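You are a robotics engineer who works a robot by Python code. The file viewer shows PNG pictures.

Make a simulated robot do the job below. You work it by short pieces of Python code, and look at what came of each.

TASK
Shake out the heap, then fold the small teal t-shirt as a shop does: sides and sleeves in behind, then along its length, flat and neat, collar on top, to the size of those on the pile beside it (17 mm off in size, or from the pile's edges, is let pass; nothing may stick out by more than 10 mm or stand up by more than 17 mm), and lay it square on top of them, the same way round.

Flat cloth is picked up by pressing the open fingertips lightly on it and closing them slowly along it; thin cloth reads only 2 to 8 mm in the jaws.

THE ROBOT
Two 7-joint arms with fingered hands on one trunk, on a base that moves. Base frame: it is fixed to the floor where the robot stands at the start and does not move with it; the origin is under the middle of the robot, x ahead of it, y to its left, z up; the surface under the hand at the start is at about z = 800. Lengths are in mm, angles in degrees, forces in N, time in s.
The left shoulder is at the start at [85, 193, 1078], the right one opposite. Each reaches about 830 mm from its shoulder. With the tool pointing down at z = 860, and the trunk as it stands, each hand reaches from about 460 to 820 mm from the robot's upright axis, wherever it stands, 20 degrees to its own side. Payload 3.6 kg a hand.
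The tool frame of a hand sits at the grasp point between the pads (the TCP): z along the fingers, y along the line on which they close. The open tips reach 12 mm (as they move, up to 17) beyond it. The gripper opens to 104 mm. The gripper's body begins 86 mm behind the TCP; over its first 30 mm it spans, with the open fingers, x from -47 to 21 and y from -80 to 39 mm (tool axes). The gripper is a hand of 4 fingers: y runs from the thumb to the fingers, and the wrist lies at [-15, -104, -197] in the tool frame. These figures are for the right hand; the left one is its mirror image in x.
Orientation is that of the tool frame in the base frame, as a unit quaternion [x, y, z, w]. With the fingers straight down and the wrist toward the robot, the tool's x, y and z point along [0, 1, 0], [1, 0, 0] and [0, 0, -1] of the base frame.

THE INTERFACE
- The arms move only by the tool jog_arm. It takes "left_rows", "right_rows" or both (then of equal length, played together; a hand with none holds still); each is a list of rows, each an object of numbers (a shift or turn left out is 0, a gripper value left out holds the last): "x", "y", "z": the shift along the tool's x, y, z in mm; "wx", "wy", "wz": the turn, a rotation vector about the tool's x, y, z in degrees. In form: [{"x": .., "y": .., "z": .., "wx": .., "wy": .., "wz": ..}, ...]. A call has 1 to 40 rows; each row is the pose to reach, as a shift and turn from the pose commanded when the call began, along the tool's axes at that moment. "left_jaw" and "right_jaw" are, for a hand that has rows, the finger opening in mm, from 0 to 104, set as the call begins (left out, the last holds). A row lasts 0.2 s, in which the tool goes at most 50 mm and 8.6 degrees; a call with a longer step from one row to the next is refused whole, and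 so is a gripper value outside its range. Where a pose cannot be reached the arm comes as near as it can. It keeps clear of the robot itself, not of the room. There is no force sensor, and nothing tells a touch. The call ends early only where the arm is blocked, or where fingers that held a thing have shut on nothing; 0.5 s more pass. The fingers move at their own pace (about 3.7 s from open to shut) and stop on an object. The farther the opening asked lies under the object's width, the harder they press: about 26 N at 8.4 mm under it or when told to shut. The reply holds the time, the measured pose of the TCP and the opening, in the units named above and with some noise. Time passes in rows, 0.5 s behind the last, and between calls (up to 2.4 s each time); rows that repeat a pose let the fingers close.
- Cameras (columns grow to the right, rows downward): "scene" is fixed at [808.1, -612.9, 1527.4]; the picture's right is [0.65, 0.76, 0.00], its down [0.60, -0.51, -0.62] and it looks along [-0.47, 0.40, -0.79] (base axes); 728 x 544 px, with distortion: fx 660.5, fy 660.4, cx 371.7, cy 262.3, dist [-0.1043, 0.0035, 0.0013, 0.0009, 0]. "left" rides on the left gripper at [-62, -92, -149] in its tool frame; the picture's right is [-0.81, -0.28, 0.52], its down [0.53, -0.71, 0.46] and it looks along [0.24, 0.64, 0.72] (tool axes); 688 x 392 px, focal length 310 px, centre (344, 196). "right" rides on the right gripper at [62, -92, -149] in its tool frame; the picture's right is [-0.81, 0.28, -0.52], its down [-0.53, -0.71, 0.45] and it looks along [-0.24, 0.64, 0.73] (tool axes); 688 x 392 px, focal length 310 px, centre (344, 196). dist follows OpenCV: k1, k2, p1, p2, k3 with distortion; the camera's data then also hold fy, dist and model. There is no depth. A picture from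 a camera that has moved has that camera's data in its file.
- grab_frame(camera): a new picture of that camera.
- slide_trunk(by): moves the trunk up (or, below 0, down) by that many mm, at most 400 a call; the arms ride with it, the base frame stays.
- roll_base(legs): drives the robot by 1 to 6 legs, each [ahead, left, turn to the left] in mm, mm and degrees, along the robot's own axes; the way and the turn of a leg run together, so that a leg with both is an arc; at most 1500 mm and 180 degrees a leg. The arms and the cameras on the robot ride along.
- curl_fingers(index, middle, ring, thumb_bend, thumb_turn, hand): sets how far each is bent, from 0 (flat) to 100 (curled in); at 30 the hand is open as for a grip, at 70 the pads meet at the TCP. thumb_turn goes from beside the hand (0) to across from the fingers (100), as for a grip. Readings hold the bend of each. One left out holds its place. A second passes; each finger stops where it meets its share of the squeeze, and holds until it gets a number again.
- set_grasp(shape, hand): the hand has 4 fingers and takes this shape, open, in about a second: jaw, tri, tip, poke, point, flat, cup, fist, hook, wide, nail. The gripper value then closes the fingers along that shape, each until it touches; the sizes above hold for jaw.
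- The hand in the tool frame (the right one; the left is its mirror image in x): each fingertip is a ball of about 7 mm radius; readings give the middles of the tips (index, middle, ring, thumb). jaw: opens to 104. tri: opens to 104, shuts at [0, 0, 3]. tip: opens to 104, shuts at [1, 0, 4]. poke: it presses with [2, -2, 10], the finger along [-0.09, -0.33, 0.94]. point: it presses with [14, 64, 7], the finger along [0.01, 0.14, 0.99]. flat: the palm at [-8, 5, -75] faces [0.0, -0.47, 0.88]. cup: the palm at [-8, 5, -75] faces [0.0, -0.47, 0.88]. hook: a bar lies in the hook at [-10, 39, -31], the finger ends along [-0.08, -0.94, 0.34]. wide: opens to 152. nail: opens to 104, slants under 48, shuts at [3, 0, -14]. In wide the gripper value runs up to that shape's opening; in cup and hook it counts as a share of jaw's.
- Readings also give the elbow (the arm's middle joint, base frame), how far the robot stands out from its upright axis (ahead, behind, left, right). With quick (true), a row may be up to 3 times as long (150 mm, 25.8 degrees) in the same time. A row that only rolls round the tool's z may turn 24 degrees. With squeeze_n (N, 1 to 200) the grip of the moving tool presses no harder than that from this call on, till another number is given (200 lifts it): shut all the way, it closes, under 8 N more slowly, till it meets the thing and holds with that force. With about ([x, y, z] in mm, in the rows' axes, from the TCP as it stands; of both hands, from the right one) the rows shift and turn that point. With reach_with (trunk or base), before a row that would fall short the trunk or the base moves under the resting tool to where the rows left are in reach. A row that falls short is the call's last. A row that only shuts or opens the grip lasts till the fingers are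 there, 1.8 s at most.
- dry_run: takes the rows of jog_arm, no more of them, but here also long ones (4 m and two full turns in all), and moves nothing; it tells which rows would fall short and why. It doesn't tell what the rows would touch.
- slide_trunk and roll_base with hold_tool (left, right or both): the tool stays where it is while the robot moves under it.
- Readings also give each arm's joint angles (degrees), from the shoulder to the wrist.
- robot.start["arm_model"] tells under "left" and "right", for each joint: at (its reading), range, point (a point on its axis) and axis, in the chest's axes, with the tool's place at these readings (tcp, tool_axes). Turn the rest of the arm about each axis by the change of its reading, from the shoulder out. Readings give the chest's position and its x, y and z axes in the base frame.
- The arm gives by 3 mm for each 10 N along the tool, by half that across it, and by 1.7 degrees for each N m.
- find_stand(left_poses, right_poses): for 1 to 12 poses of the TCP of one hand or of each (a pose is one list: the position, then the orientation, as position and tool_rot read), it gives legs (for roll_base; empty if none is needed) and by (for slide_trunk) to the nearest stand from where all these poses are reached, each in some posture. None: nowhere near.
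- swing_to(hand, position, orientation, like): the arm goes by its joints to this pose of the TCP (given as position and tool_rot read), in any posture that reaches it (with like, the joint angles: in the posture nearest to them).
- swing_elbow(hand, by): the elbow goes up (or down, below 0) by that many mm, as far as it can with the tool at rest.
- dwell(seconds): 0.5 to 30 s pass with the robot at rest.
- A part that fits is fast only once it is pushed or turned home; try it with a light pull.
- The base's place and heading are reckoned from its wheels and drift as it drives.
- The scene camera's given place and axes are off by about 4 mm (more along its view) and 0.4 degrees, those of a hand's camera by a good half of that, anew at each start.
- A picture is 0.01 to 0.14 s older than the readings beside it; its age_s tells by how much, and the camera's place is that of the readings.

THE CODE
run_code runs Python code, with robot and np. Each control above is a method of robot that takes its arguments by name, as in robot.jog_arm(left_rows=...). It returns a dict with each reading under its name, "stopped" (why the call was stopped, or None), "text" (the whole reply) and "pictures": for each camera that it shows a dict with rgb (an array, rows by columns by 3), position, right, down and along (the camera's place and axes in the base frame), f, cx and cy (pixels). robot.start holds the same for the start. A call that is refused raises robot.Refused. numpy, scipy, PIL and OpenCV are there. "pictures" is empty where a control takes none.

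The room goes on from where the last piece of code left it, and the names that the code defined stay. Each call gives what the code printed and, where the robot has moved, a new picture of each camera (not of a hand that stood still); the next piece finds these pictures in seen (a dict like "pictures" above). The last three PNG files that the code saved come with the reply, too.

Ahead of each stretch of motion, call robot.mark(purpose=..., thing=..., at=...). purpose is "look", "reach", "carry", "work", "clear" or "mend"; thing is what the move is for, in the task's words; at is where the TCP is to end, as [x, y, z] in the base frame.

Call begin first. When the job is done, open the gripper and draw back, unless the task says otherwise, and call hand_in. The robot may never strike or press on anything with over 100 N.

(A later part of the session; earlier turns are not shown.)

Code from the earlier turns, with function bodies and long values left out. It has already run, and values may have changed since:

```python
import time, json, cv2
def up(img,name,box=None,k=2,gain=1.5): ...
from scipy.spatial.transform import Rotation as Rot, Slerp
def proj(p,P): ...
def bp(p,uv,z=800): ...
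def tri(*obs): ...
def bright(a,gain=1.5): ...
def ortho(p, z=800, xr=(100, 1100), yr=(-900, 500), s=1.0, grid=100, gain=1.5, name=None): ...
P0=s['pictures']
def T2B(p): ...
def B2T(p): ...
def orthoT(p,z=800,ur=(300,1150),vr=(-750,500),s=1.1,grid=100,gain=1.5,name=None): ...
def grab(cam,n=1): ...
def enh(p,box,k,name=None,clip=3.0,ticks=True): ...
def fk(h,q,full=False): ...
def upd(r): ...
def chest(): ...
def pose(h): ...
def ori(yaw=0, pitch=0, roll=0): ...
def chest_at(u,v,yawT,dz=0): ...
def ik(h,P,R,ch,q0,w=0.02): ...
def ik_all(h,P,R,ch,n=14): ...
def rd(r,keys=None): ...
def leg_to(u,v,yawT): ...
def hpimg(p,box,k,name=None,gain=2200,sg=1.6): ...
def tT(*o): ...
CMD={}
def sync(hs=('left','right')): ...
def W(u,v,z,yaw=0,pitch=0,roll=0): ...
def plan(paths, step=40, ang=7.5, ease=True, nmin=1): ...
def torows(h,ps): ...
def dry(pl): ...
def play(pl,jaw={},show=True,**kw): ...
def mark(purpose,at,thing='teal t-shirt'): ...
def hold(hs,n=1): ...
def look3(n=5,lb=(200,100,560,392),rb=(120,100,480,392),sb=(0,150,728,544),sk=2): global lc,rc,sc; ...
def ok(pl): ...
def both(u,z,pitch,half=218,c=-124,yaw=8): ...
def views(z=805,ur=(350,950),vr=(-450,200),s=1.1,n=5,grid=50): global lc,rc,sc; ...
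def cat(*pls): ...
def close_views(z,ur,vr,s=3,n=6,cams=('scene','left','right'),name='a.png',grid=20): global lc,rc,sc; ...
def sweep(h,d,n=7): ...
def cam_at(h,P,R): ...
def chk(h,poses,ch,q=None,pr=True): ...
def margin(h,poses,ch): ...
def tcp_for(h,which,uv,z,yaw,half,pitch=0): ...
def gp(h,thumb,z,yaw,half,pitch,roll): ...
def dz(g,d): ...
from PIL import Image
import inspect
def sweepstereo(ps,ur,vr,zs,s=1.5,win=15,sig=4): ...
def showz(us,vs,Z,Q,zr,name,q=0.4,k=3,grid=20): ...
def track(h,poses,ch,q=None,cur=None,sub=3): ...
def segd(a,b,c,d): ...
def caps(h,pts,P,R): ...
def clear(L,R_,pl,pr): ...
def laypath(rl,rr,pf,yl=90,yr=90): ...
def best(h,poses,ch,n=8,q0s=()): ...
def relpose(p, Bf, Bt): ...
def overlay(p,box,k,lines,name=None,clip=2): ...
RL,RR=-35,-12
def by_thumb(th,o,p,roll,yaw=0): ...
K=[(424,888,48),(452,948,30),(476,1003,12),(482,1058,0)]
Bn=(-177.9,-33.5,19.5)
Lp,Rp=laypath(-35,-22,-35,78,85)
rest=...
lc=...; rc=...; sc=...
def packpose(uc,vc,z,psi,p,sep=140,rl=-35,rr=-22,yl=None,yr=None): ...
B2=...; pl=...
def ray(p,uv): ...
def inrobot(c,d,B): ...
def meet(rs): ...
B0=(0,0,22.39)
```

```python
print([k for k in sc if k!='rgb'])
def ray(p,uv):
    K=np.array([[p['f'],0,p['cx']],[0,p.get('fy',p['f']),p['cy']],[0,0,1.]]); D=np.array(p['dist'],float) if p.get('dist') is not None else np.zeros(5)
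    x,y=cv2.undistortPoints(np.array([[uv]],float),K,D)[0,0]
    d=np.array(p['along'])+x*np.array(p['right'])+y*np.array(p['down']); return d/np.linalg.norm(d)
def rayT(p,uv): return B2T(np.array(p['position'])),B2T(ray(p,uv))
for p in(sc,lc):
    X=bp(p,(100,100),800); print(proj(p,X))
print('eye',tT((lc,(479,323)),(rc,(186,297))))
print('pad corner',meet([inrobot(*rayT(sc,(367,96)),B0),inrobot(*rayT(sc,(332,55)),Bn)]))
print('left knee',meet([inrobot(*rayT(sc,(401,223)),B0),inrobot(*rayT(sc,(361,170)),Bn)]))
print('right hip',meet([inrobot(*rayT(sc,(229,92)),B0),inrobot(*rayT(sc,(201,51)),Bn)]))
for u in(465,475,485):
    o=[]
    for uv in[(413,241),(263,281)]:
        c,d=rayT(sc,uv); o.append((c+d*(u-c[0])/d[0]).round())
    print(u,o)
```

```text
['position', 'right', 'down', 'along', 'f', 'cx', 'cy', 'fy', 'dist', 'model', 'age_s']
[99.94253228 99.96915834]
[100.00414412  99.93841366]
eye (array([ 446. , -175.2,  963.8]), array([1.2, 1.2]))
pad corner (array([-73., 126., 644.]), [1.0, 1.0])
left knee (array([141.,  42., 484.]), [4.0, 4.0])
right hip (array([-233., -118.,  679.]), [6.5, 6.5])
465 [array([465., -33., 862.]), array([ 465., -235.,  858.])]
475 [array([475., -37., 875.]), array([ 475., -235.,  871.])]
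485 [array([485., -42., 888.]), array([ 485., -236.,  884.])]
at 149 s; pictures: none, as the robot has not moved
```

```python
B2=(220,0,36)
end=packpose(812,88,1082,90,0,yl=80,yr=86); end=(relpose(end[0],B2,Bn),relpose(end[1],B2,Bn))
c0=np.array([482,-138]); c1=(B2T(end[0][0])+B2T(end[1][0]))[:2]/2; psi1=90+Bn[2]-B2[2]
allp=[packpose(*(c0+(c1-c0)*k),1058+24*min(1,k*1.5),psi1*k,0,rr=-18-4*k,yl=(psi1-10)*k,yr=(psi1-4)*k) for k in(.25,.5,.75)]+[end]
pl=plan({'left':[a for a,b in allp],'right':[b for a,b in allp]},step=30,ang=7)
if ok(pl):
    mark('carry',T2B([882,88,1082]))
    r=play(pl)
    if not r['stopped']:
        r=robot.roll_base(legs=[leg_to(*B2)]); upd(r); sync(); rd(r)
    sc=grab('scene',6); lc=grab('left',5); rc=grab('right',5)
    Image.fromarray(np.vstack([enh(lc,(0,0,688,392),2,clip=2),enh(rc,(0,0,688,392),2,clip=2)])).save('b.png'); enh(sc,(480,250,728,544),4,'a.png',clip=2.0)
```

```text
dry 12 rows: every row is in reach
t 151.4 stopped None
left T [ 347.5  -98.4 1081.6] ypr [ 63.7  -0.  -35. ] open 0.0 q [156. -17. -88.  82.  74. -99. 152.] elb [ 109.  142. 1236.]
right T [ 481.6 -136.7 1081. ] ypr [ 69.5   0.1 -21.9] open 0.0 q [119.  57. -45.  90.  82. -89. -28.] elb [ 227. -365. 1084.]
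base T [-177.9  -33.5] 19.5 chest [-112.  -14. 1090.] [0.8298, -0.0467, -0.5561]
NOTE ["left joints allow a turn about the tool's z of: [130.0, -30.0]", "right joints allow a turn about the tool's z of: [80.0, -80.0]"]
t 154.2 stopped None
left T [ 748.8   79.2 1081.4] ypr [ 79.7  -0.1 -35. ] open 0.0 q [156. -17. -88.  82.  74. -99. 152.] elb [ 453.  244. 1236.]
right T [ 888.2   79.3 1080.9] ypr [ 85.5  -0.1 -21.8] open 0.0 q [119.  57. -45.  91.  82. -89. -28.] elb [ 707. -211. 1084.]
base T [228.2  -7.8] 35.1 chest [ 284.   33. 1090.] [0.81, 0.1853, -0.5564]
at 155 s; pictures: scene, right, left, b.png, a.png
```

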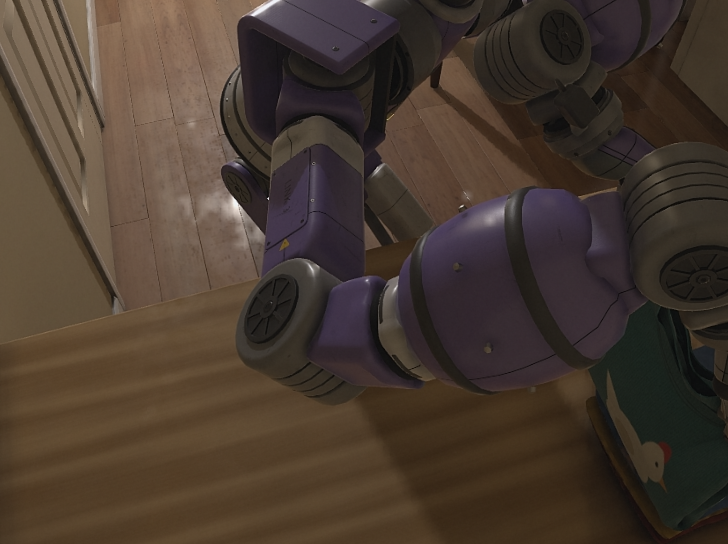

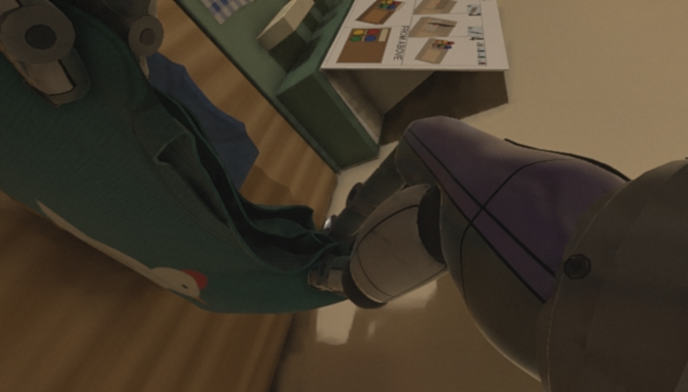

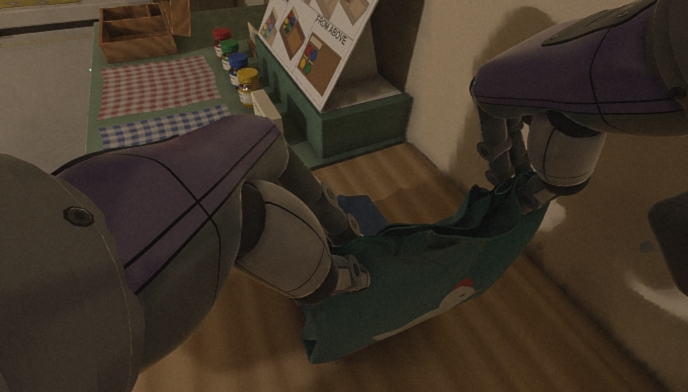

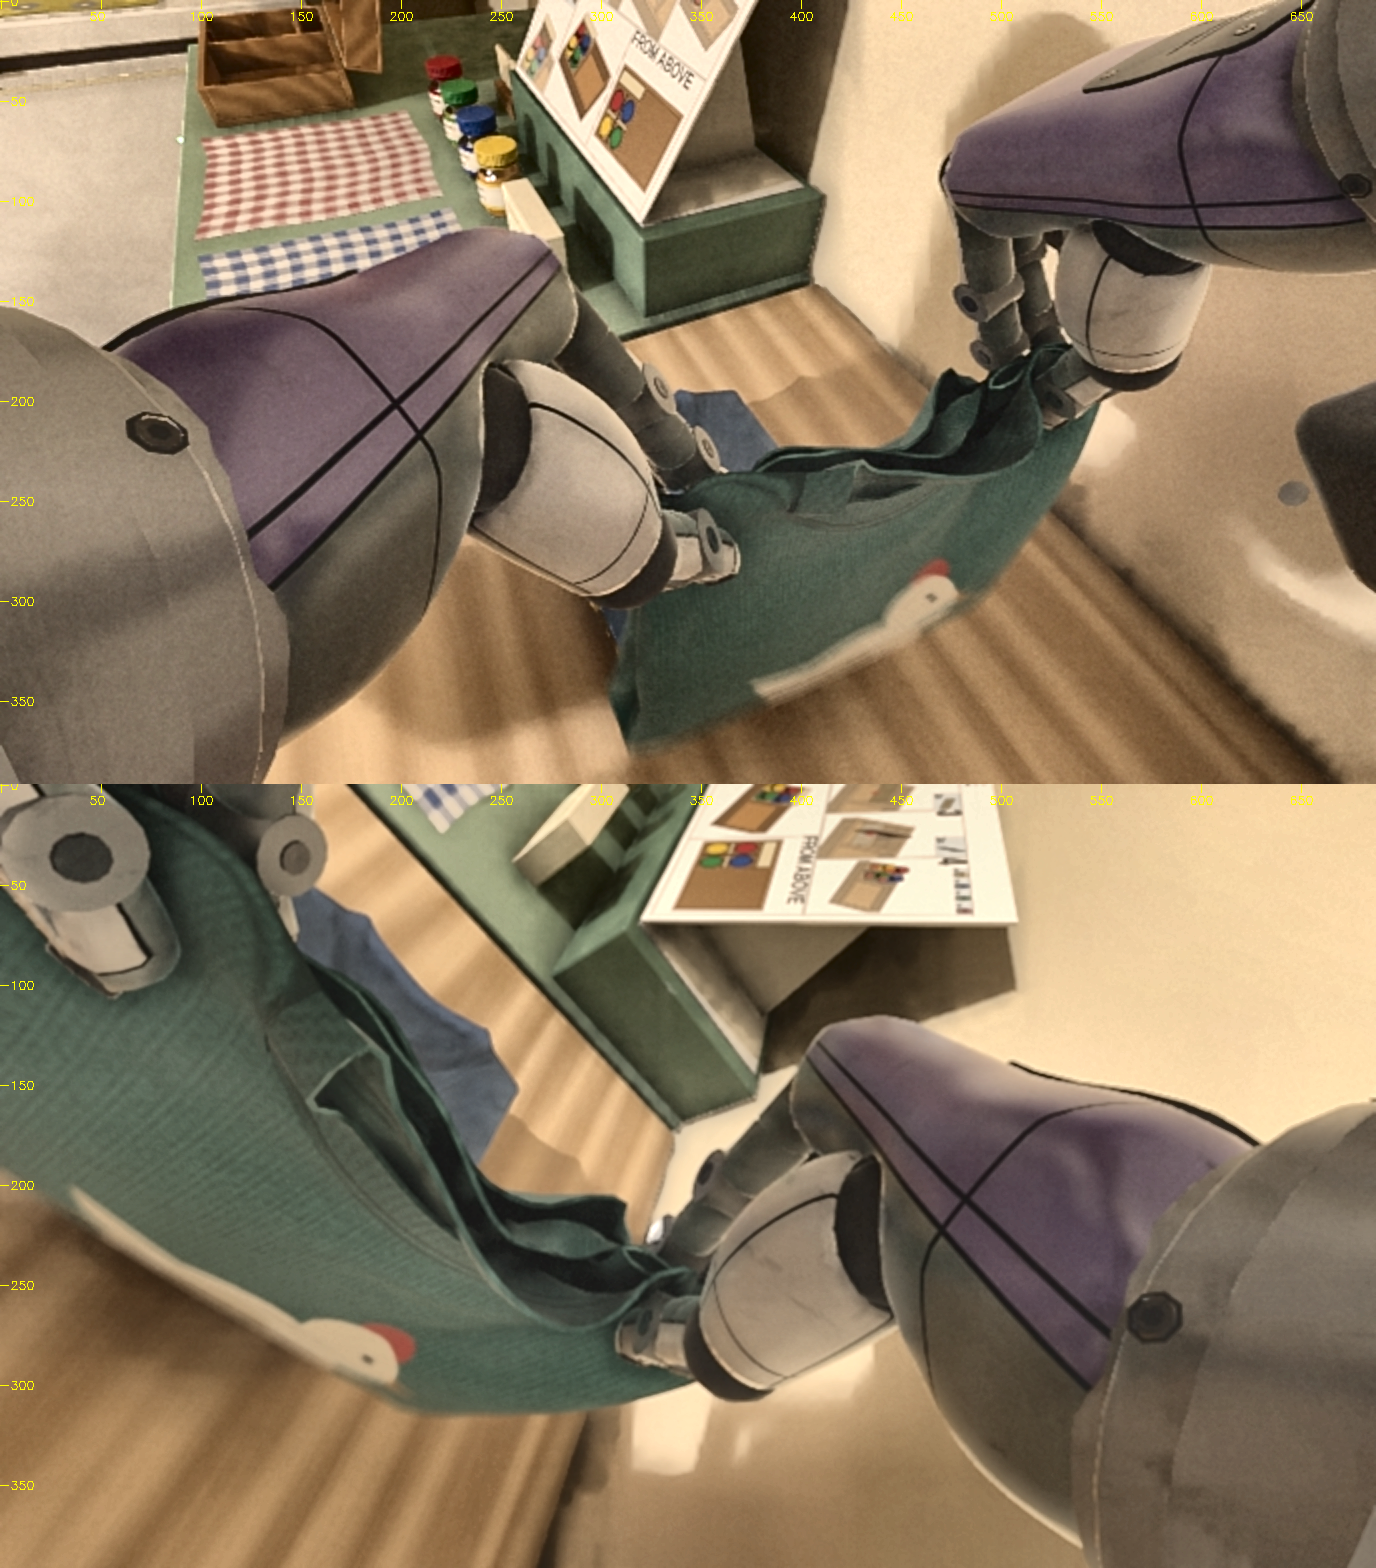

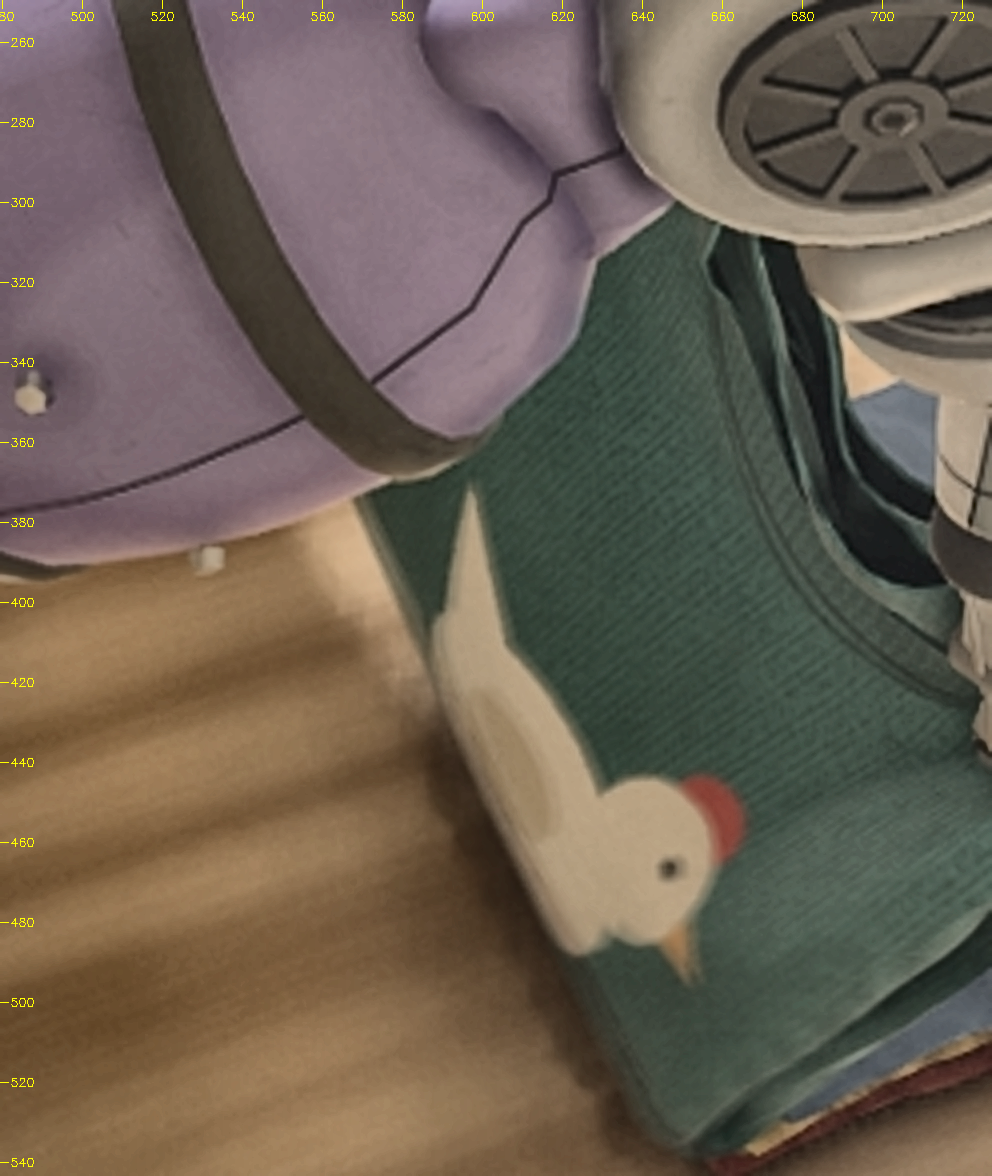

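```python
a1=robot.grab_frame(camera='scene'); print(a1['text'][:200])
sc=grab('scene',6); lc=grab('left',6); rc=grab('right',6)
enh(sc,(540,300,728,544),5,'a.png',clip=2.0)
enh(P0['scene'],(540,300,728,544),5,'c.png',clip=2.0)
Image.fromarray(np.hstack([enh(lc,(250,150,570,392),3,clip=2),enh(rc,(0,30,360,272+0),3,clip=2)])).save('b.png')
```

```text
taken
at 157 s; pictures: a.png, c.png
```

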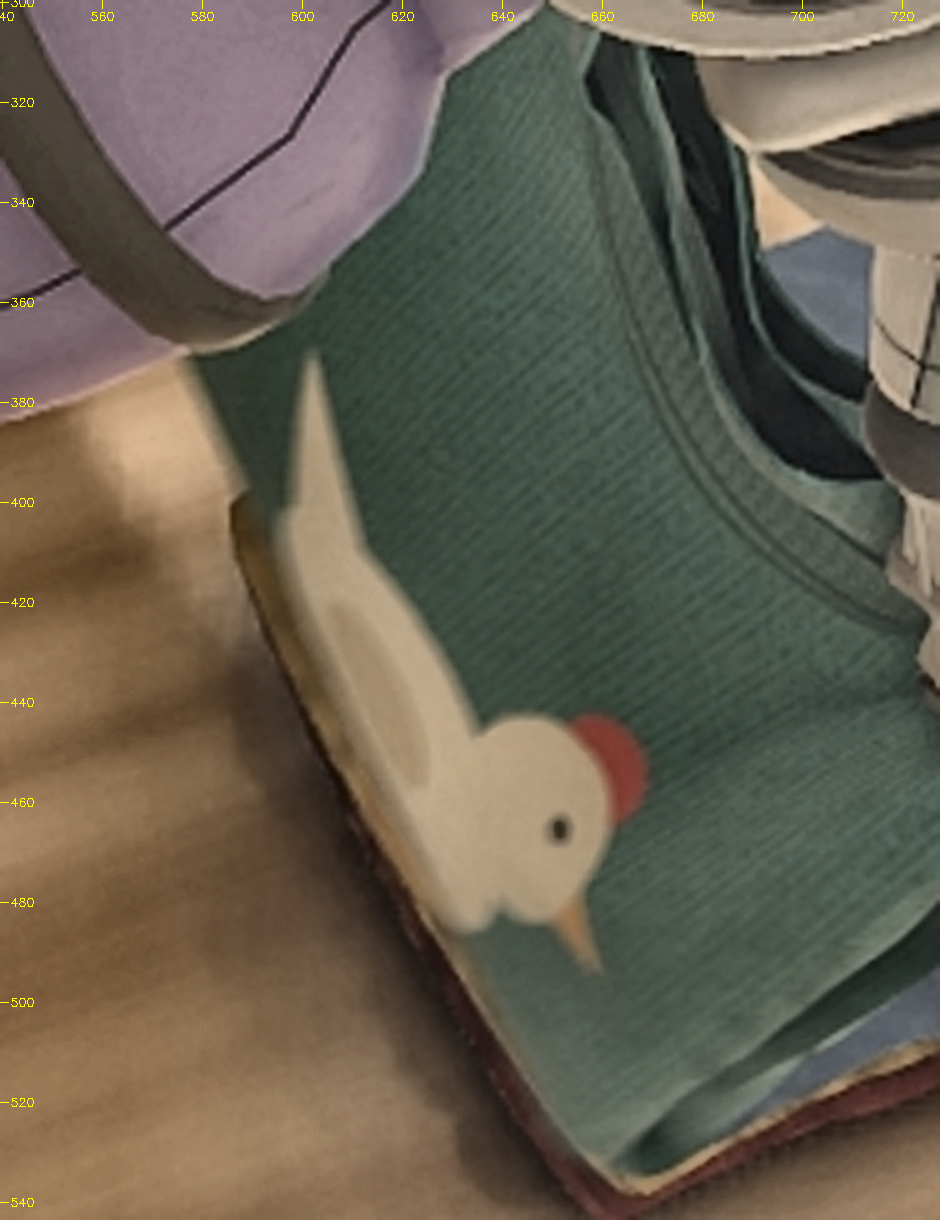

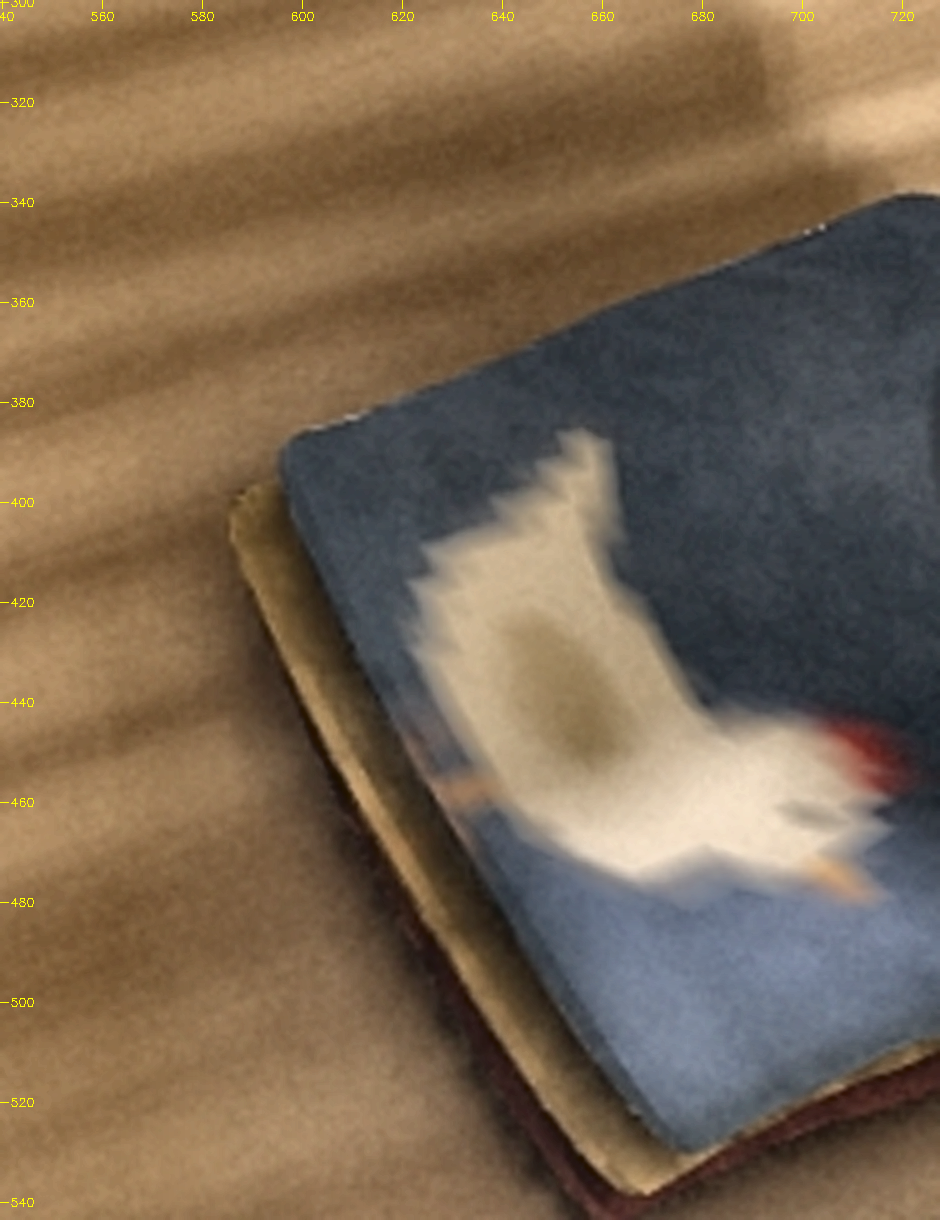

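```python
enh(lc,(250,110,570,392),4,'a.png',clip=2); enh(rc,(0,30,360,350),4,'b.png',clip=2)
print('blue far shoulder',tT((lc,(367,195)),(rc,(258,152))))
print('blue far necktip',tT((lc,(338,195)),(rc,(241,122))))
print('green box corner',tT((lc,(322,112)),(rc,(320,68))),tT((lc,(323,158)),(rc,(277,93))))
print('table corner',tT((lc,(408,142)),(rc,(336,174))))
for nm,uv,z in[('blue near',(596,389),850),('blue far',(678,529),850),('yel near',(586,401),832),('yel far',(667,538),832),('red far',(662,544),812),('blue near mid',(660,361),858),('blue near end',(720,339),858),('blue far end',(728,507),850)]:
    print(nm,B2T(bp(P0['scene'],uv,z)).round())
```

```text
blue far shoulder (array([905.6, 291.2, 850.8]), array([2.4, 2.4]))
blue far necktip (array([865.3, 320.7, 839.5]), array([2.6, 2.6]))
green box corner (array([905.2, 480.6, 902.7]), array([2., 2.])) (array([892.4, 447.8, 818.3]), array([0.3, 0.3]))
table corner (array([1095.2,  431. ,  807.5]), array([2.1, 2.1]))
blue near [729.  95. 850.]
blue far [900.  97. 850.]
yel near [733.  85. 832.]
yel far [902.  90. 832.]
red far [903.  91. 812.]
blue near mid [725. 182. 858.]
blue near end [723. 271. 858.]
blue far end [899. 161. 850.]
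at 157 s; pictures: a.png, b.png
```

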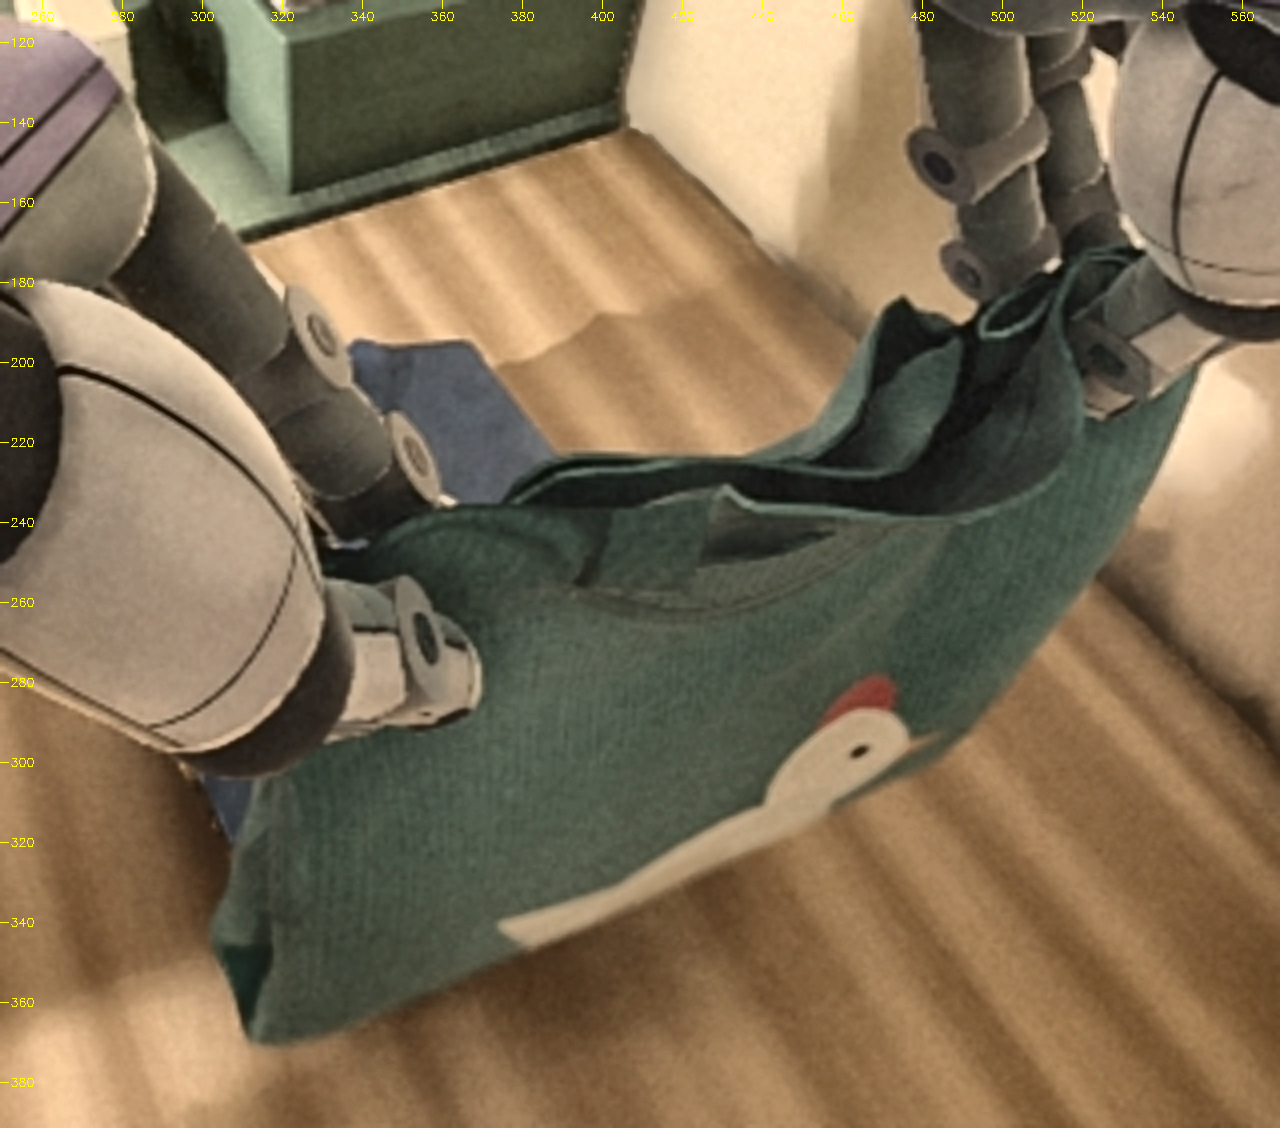

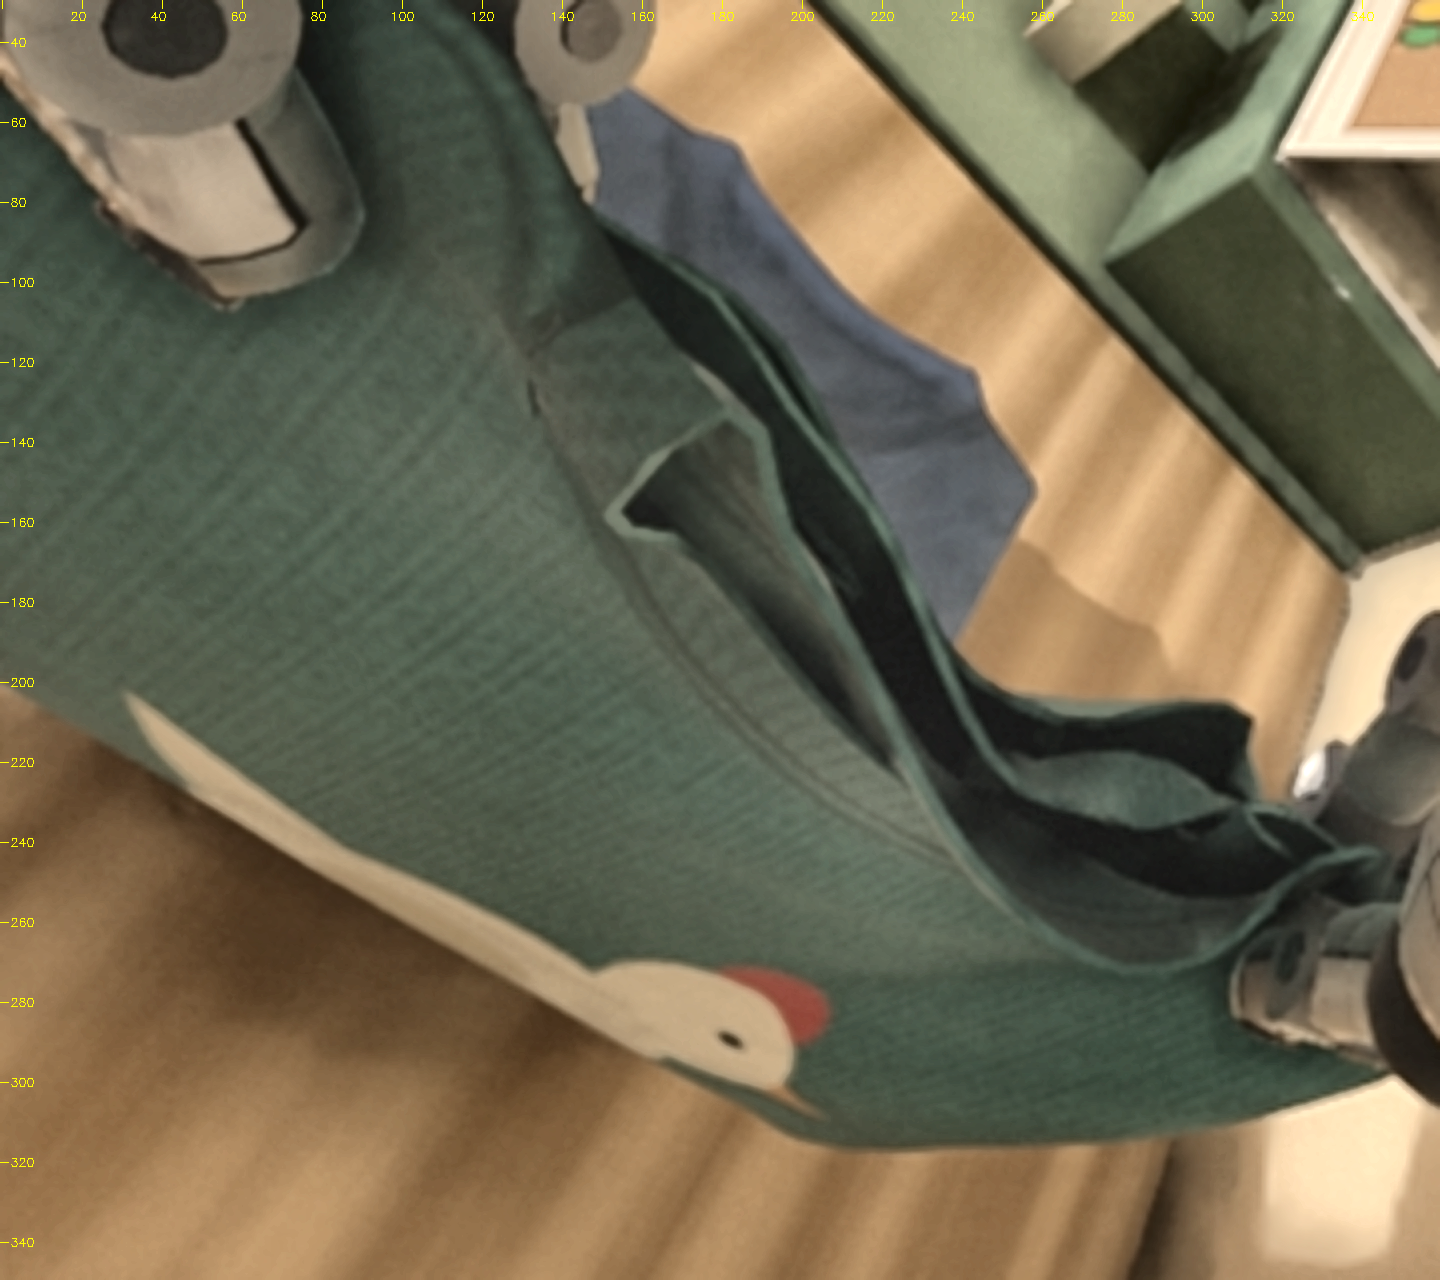

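```python
for nm,l,r_,s_ in[('eye',(463.6,297),(182,289),(651,465)),('tail',(374,339.5),(31,203),(602,369)),('beak',(484,292.5),(206,308.5),(659,494))]:
    X,e=tT((lc,l),(rc,r_)); Y=B2T(bp(sc,s_,X[2])); X3,e3=tT((lc,l),(rc,r_),(sc,s_))
    print(nm,X,e,'scene at that z',Y.round(1),'diff',(X-Y).round(1))
# bottom corners
for z in(885,892,900):
    print(z,'near (left cam)',B2T(bp(lc,(312,370),z)).round(),'hem-side',B2T(bp(lc,(303,345),z+10)).round(),'far (scene)',B2T(bp(sc,(664,535),z)).round(),'far (right cam)',B2T(bp(rc,(205,316),z)).round(),'far (left cam)',B2T(bp(lc,(484,300),z)).round())
print('blue near necktip',B2T(bp(rc,(184,66),842)).round(),'far necktip',B2T(bp(rc,(243,122),842)).round(),B2T(bp(lc,(338,195),842)).round(),'shoulder',B2T(bp(rc,(258,152),848)).round(),B2T(bp(lc,(367,195),848)).round(),'far edge',B2T(bp(rc,(238,190),850)).round(),B2T(bp(lc,(388,223),850)).round(),'near edge',B2T(bp(lc,(300,305),850)).round(),B2T(bp(lc,(307,320),850)).round())
```

```text
eye [859.7  51.5 972.3] [1.2 1.2] scene at that z [857.4  40.5 972.3] diff [ 2.3 11.   0. ]
tail [765.4  53.4 979. ] [1.1 1.1] scene at that z [760.4  43.5 979. ] diff [5.  9.9 0. ]
beak [887.8  49.3 961.2] [0.8 0.8] scene at that z [880.6  39.1 961.2] diff [ 7.2 10.2  0. ]
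885 near (left cam) [718.  78. 885.] hem-side [718. 101. 895.] far (scene) [904.  62. 885.] far (right cam) [928.  59. 885.] far (left cam) [933.  58. 885.]
892 near (left cam) [718.  76. 892.] hem-side [718.  99. 902.] far (scene) [905.  59. 892.] far (right cam) [925.  57. 892.] far (left cam) [929.  57. 892.]
900 near (left cam) [717.  74. 900.] hem-side [717.  97. 910.] far (scene) [906.  55. 900.] far (right cam) [921.  56. 900.] far (left cam) [923.  55. 900.]
blue near necktip [767. 316. 842.] far necktip [866. 318. 842.] [866. 322. 842.] shoulder [905. 291. 848.] [909. 296. 848.] far edge [907. 218. 850.] [909. 228. 850.] near edge [735. 162. 850.] [736. 140. 850.]
at 157 s; pictures: none, as the robot has not moved
```

```python
def laykeys(K): return [packpose(u,v,z,90,p,sep=141,yl=82,yr=87) for u,v,z,p in K]
K=[(823,88,1042,-2),(823,110,1028,-7),(822,150,1010,-16),(821,198,976,-28),(820,236,935,-39)]
for pf in(-45,-52,-60):
    allp=laykeys(K+[(819,262,905,pf+3),(819,278,892,pf)])
    pl=plan({'left':[a for a,b in allp],'right':[b for a,b in allp]},step=20,ang=6); print(pf,end=' '); ok(pl)
allp=laykeys(K); pl=plan({'left':[a for a,b in allp],'right':[b for a,b in allp]},step=18,ang=6)
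if ok(pl):
    mark('carry',T2B([889,278,892]))
    r=play(pl)
    sc=grab('scene',6); lc=grab('left',5); rc=grab('right',5)
    Image.fromarray(np.vstack([enh(lc,(0,0,688,392),2,clip=2),enh(rc,(0,0,688,392),2,clip=2)])).save('b.png'); enh(sc,(540,300,728,544),5,'a.png',clip=2.0)
```

```text
-45 dry 16 rows: right hand would fall short: row 15, 16 (row 15: the arm is stretched; short by 15.0 mm and 2.0 degrees; no clear posture reaches the last pose from here; it does with the base 100.0 mm ahead and 0.0 to the left; it does with the tool turned by [14.0, -17.0, 21.0] degrees about the base axes; with reach_with the robot looks for a place from which the rows are in reach)
left fingertips at the last pose, as now bent (base frame): [[806.0, -29.0, 888.0], [788.0, -30.0, 881.0], [772.0, -26.0, 881.0], [792.0, -38.0, 898.0]]
right fingertips at the last pose, as now bent (base frame): [[923.0, -81.0, 884.0], [939.0, -86.0, 891.0], [954.0, -86.0, 900.0], [922.0, -92.0, 898.0]]
-52 dry 16 rows: right hand would fall short: row 14, 15, 16 (row 14: the arm is stretched; short by 11.0 mm and 3.0 degrees; no clear posture reaches the last pose from here; it does with the base 100.0 mm ahead and 0.0 to the left; it does with the tool turned by [15.0, -15.0, 22.0] degrees about the base axes; with reach_with the robot looks for a place from which the rows are in reach)
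left fingertips at the last pose, as now bent (base frame): [[806.0, -30.0, 888.0], [788.0, -31.0, 882.0], [771.0, -27.0, 882.0], [792.0, -38.0, 900.0]]
right fingertips at the last pose, as now bent (base frame): [[923.0, -82.0, 884.0], [939.0, -86.0, 891.0], [954.0, -85.0, 899.0], [922.0, -91.0, 899.0]]
-60 dry 17 rows: right hand would fall short: row 14, 15, 16, 17 (row 14: the arm is stretched; short by 8.0 mm and 4.0 degrees; no clear posture reaches the last pose from here; it does with the base 141.0 mm ahead and 141.0 to the left; with reach_with the robot looks for a place from which the rows are in reach)
left fingertips at the last pose, as now bent (base frame): [[805.0, -30.0, 888.0], [787.0, -32.0, 883.0], [771.0, -28.0, 884.0], [793.0, -37.0, 901.0]]
right fingertips at the last pose, as now bent (base frame): [[922.0, -83.0, 884.0], [939.0, -86.0, 890.0], [954.0, -84.0, 898.0], [923.0, -90.0, 900.0]]
dry 14 rows: every row is in reach
t 163.3 stopped None
left T [749.2 235.8 935.7] ypr [ 81.8 -39.  -35. ] open 0.0 q [128.  19. -89.  95.  76. -72. 148.] elb [ 391.  435. 1106.]
right T [890.3 235.5 936.2] ypr [ 86.7 -38.8 -22.4] open 0.0 q [124.  12. -70.  43.  59. -96. -39.] elb [ 684.   33. 1090.]
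base T [228.6  -7.7] 35.1 chest [ 283.   32. 1091.] [0.8108, 0.1855, -0.5552]
NOTE ["left joints allow a turn about the tool's z of: [360.0, -90.0]", "right joints allow a turn about the tool's z of: [40.0, -10.0]"]
at 163 s; pictures: scene, right, left, b.png, a.png
```

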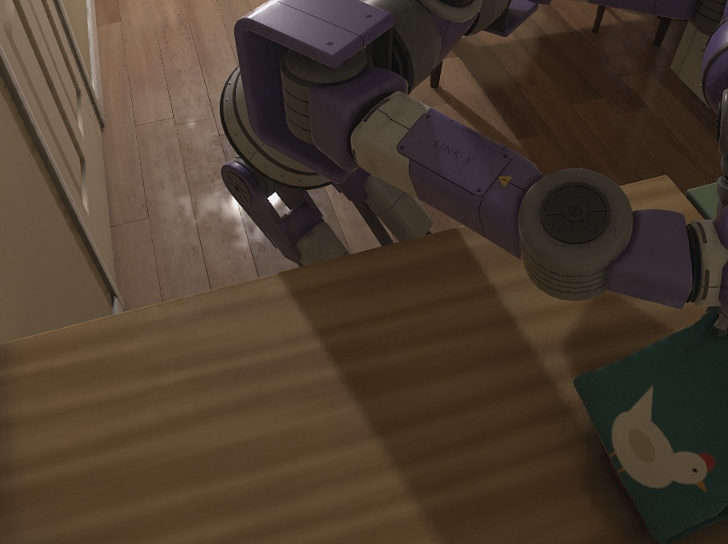

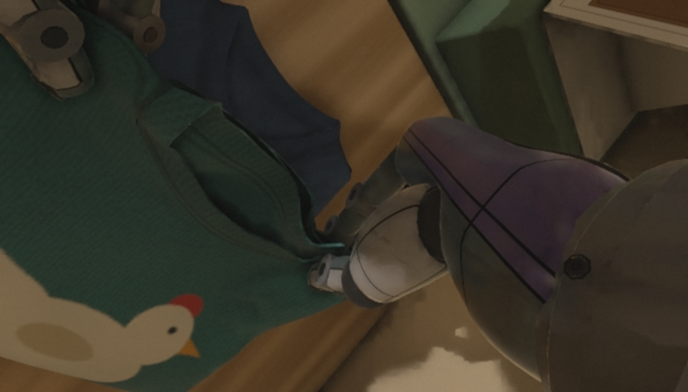

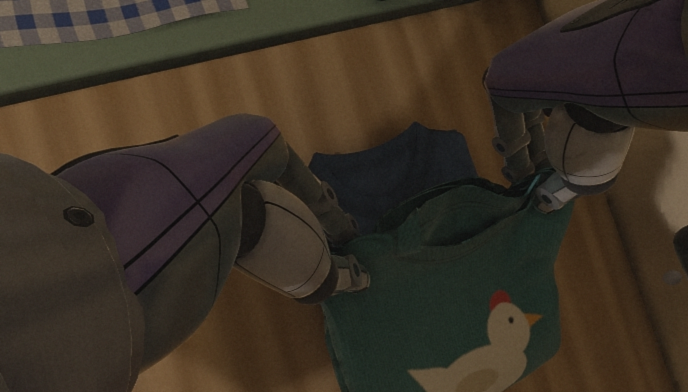

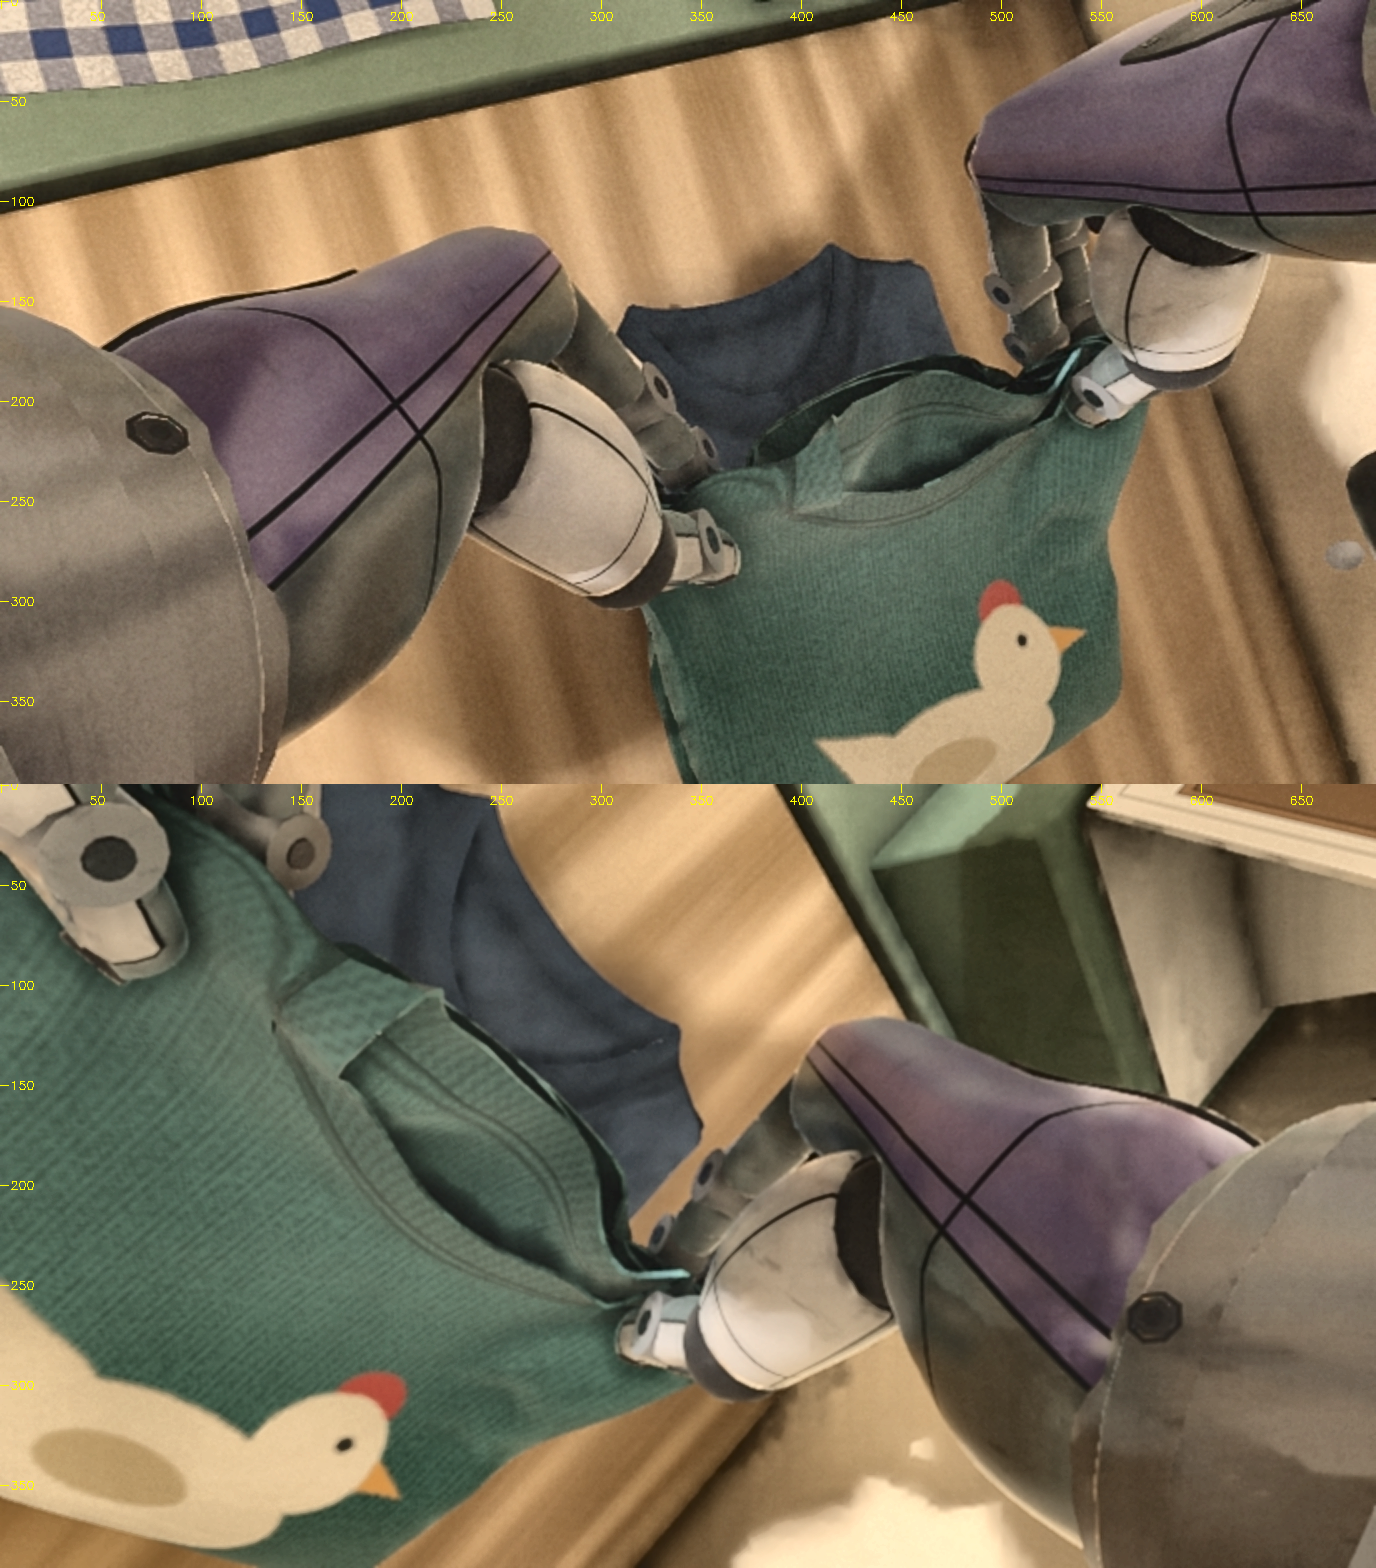

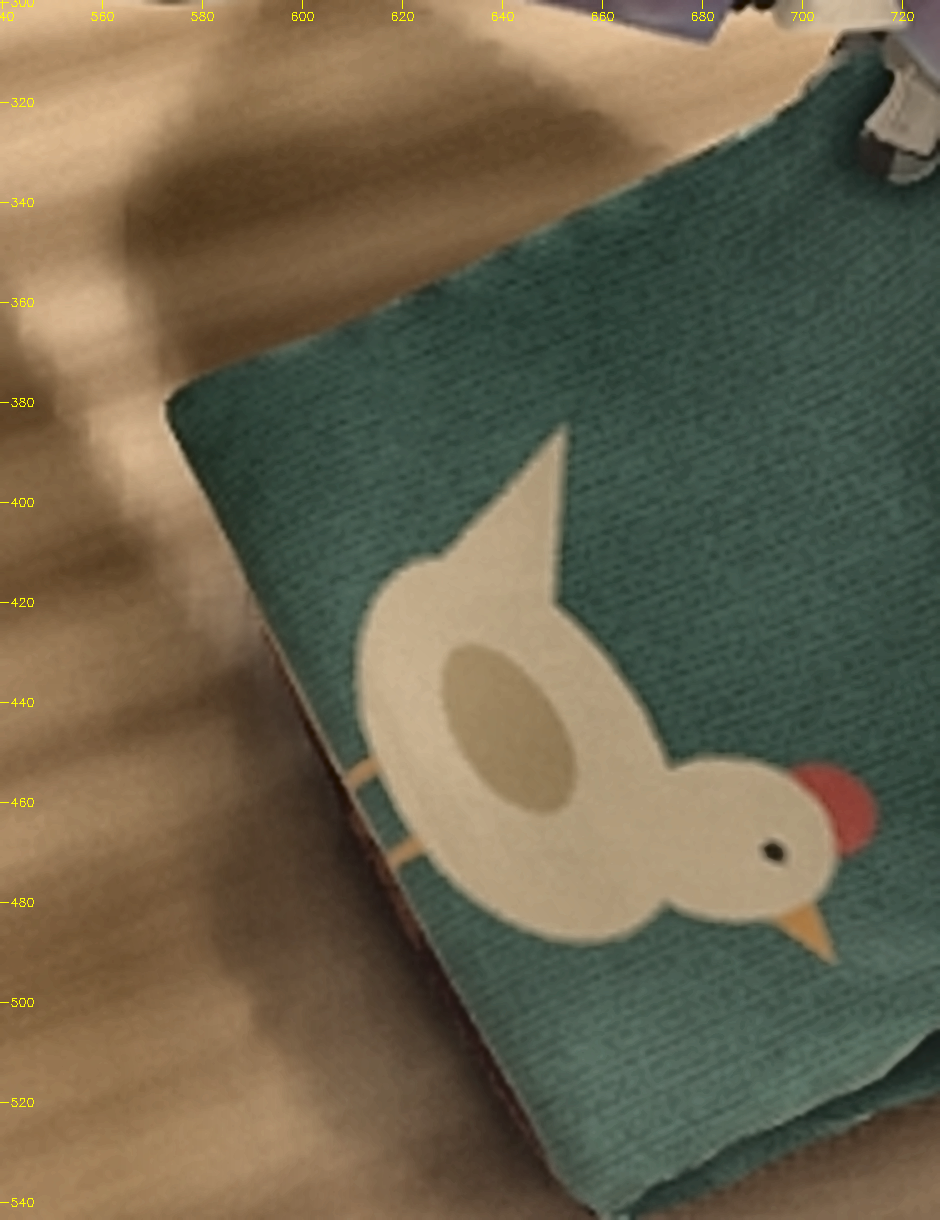

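```python
for z in(850,860,870): print(z,[B2T(bp(sc,uv,z)).round().tolist() for uv in[(573,380),(610,458),(649,534),(662,543),(620,358),(690,323),(728,518),(728,505)]])
print('necktips blue',tT((lc,(314,153)),(rc,(248,8))),tT((lc,(415,122)),(rc,(338,120))),'sh',tT((lc,(459,131)),(rc,(350,174))))
print('teal neck near',tT((lc,(417,207)),(rc,(221,103))))
print('eye',tT((lc,(510,319)),(rc,(172,330))),'tail',tT((lc,(408,370)),(sc,(653+7,384-2))))
X,e=tT((lc,(510,319)),(rc,(172,330))); print(X-B2T(bp(sc,(694,470),X[2])))
for B in[(228.6,-7.7,35.1),(235,50,35),(245,70,35),(245,90,32),(250,110,30)]:
    ch=chest_at(*B); o=[]
    for pf,rr in[(-35,-22),(-45,-22),(-55,-22),(-45,-32)]:
        a,b=packpose(819,282,892,90,pf,sep=141,rr=rr,yl=82,yr=87)
        L=track('left',[a],ch,None,CMD['left'])[0]; R_=track('right',[b],ch,None,CMD['right'])[0]
        o.append((pf,rr,'L',round(L[1]),round(L[2]),'R',round(R_[1]),round(R_[2]),int(R_[0][3]),'cl',round(clear(L[3],R_[3],a,b))))
    print(B,o)
```

```text
850 [[710.0, 75.0, 850.0], [808.0, 68.0, 850.0], [894.0, 65.0, 850.0], [906.0, 73.0, 850.0], [703.0, 143.0, 850.0], [688.0, 255.0, 850.0], [909.0, 154.0, 850.0], [897.0, 162.0, 850.0]]
860 [[714.0, 70.0, 860.0], [811.0, 63.0, 860.0], [895.0, 61.0, 860.0], [907.0, 68.0, 860.0], [707.0, 137.0, 860.0], [692.0, 247.0, 860.0], [910.0, 148.0, 860.0], [899.0, 156.0, 860.0]]
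870 [[718.0, 65.0, 870.0], [813.0, 58.0, 870.0], [896.0, 56.0, 870.0], [908.0, 63.0, 870.0], [711.0, 131.0, 870.0], [696.0, 239.0, 870.0], [911.0, 142.0, 870.0], [900.0, 149.0, 870.0]]
necktips blue (array([766.4, 315.9, 837.4]), array([0.3, 0.3])) (array([866.6, 314.4, 845.1]), array([1.3, 1.3])) sh (array([915.7, 294.3, 834.2]), array([1.7, 1.7]))
teal neck near (array([787.4, 250.3, 961.4]), array([1.2, 1.2]))
eye (array([865.5, 131.1, 891. ]), array([1.9, 1.9])) tail (array([766.6, 139. , 902.7]), array([2.3, 2.3]))
[6.17194396 7.15495669 0.        ]
(228.6, -7.7, 35.1) [(-35, -22, 'L', 0, 28, 'R', 0, 24, 26, 'cl', 22), (-45, -22, 'L', 0, 34, 'R', 17, 9, 11, 'cl', 10), (-55, -22, 'L', 0, 40, 'R', 37, 9, 11, 'cl', 8), (-45, -32, 'L', 0, 34, 'R', 0, 20, 25, 'cl', -2)]
(235, 50, 35) [(-35, -22, 'L', 0, 18, 'R', 0, 22, 57, 'cl', 32), (-45, -22, 'L', 0, 23, 'R', 0, 18, 43, 'cl', 25), (-55, -22, 'L', 0, 28, 'R', 2, 9, 11, 'cl', 4), (-45, -32, 'L', 0, 23, 'R', 0, 19, 58, 'cl', 7)]
(245, 70, 35) [(-35, -22, 'L', 0, 14, 'R', 0, 20, 67, 'cl', 32), (-45, -22, 'L', 0, 18, 'R', 0, 15, 55, 'cl', 29), (-55, -22, 'L', 0, 23, 'R', 0, 12, 39, 'cl', 21), (-45, -32, 'L', 0, 18, 'R', 0, 17, 68, 'cl', 8)]
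(245, 90, 32) [(-35, -22, 'L', 0, 9, 'R', 0, 20, 67, 'cl', 32), (-45, -22, 'L', 0, 13, 'R', 0, 15, 56, 'cl', 29), (-55, -22, 'L', 0, 18, 'R', 0, 12, 42, 'cl', 21), (-45, -32, 'L', 0, 13, 'R', 0, 17, 69, 'cl', 8)]
(250, 110, 30) [(-35, -22, 'L', 0, 5, 'R', 0, 19, 71, 'cl', 32), (-45, -22, 'L', 0, 8, 'R', 0, 14, 61, 'cl', 29), (-55, -22, 'L', 0, 13, 'R', 0, 11, 48, 'cl', 23), (-45, -32, 'L', 0, 8, 'R', 0, 16, 73, 'cl', 8)]
at 163 s; pictures: none, as the robot has not moved
```

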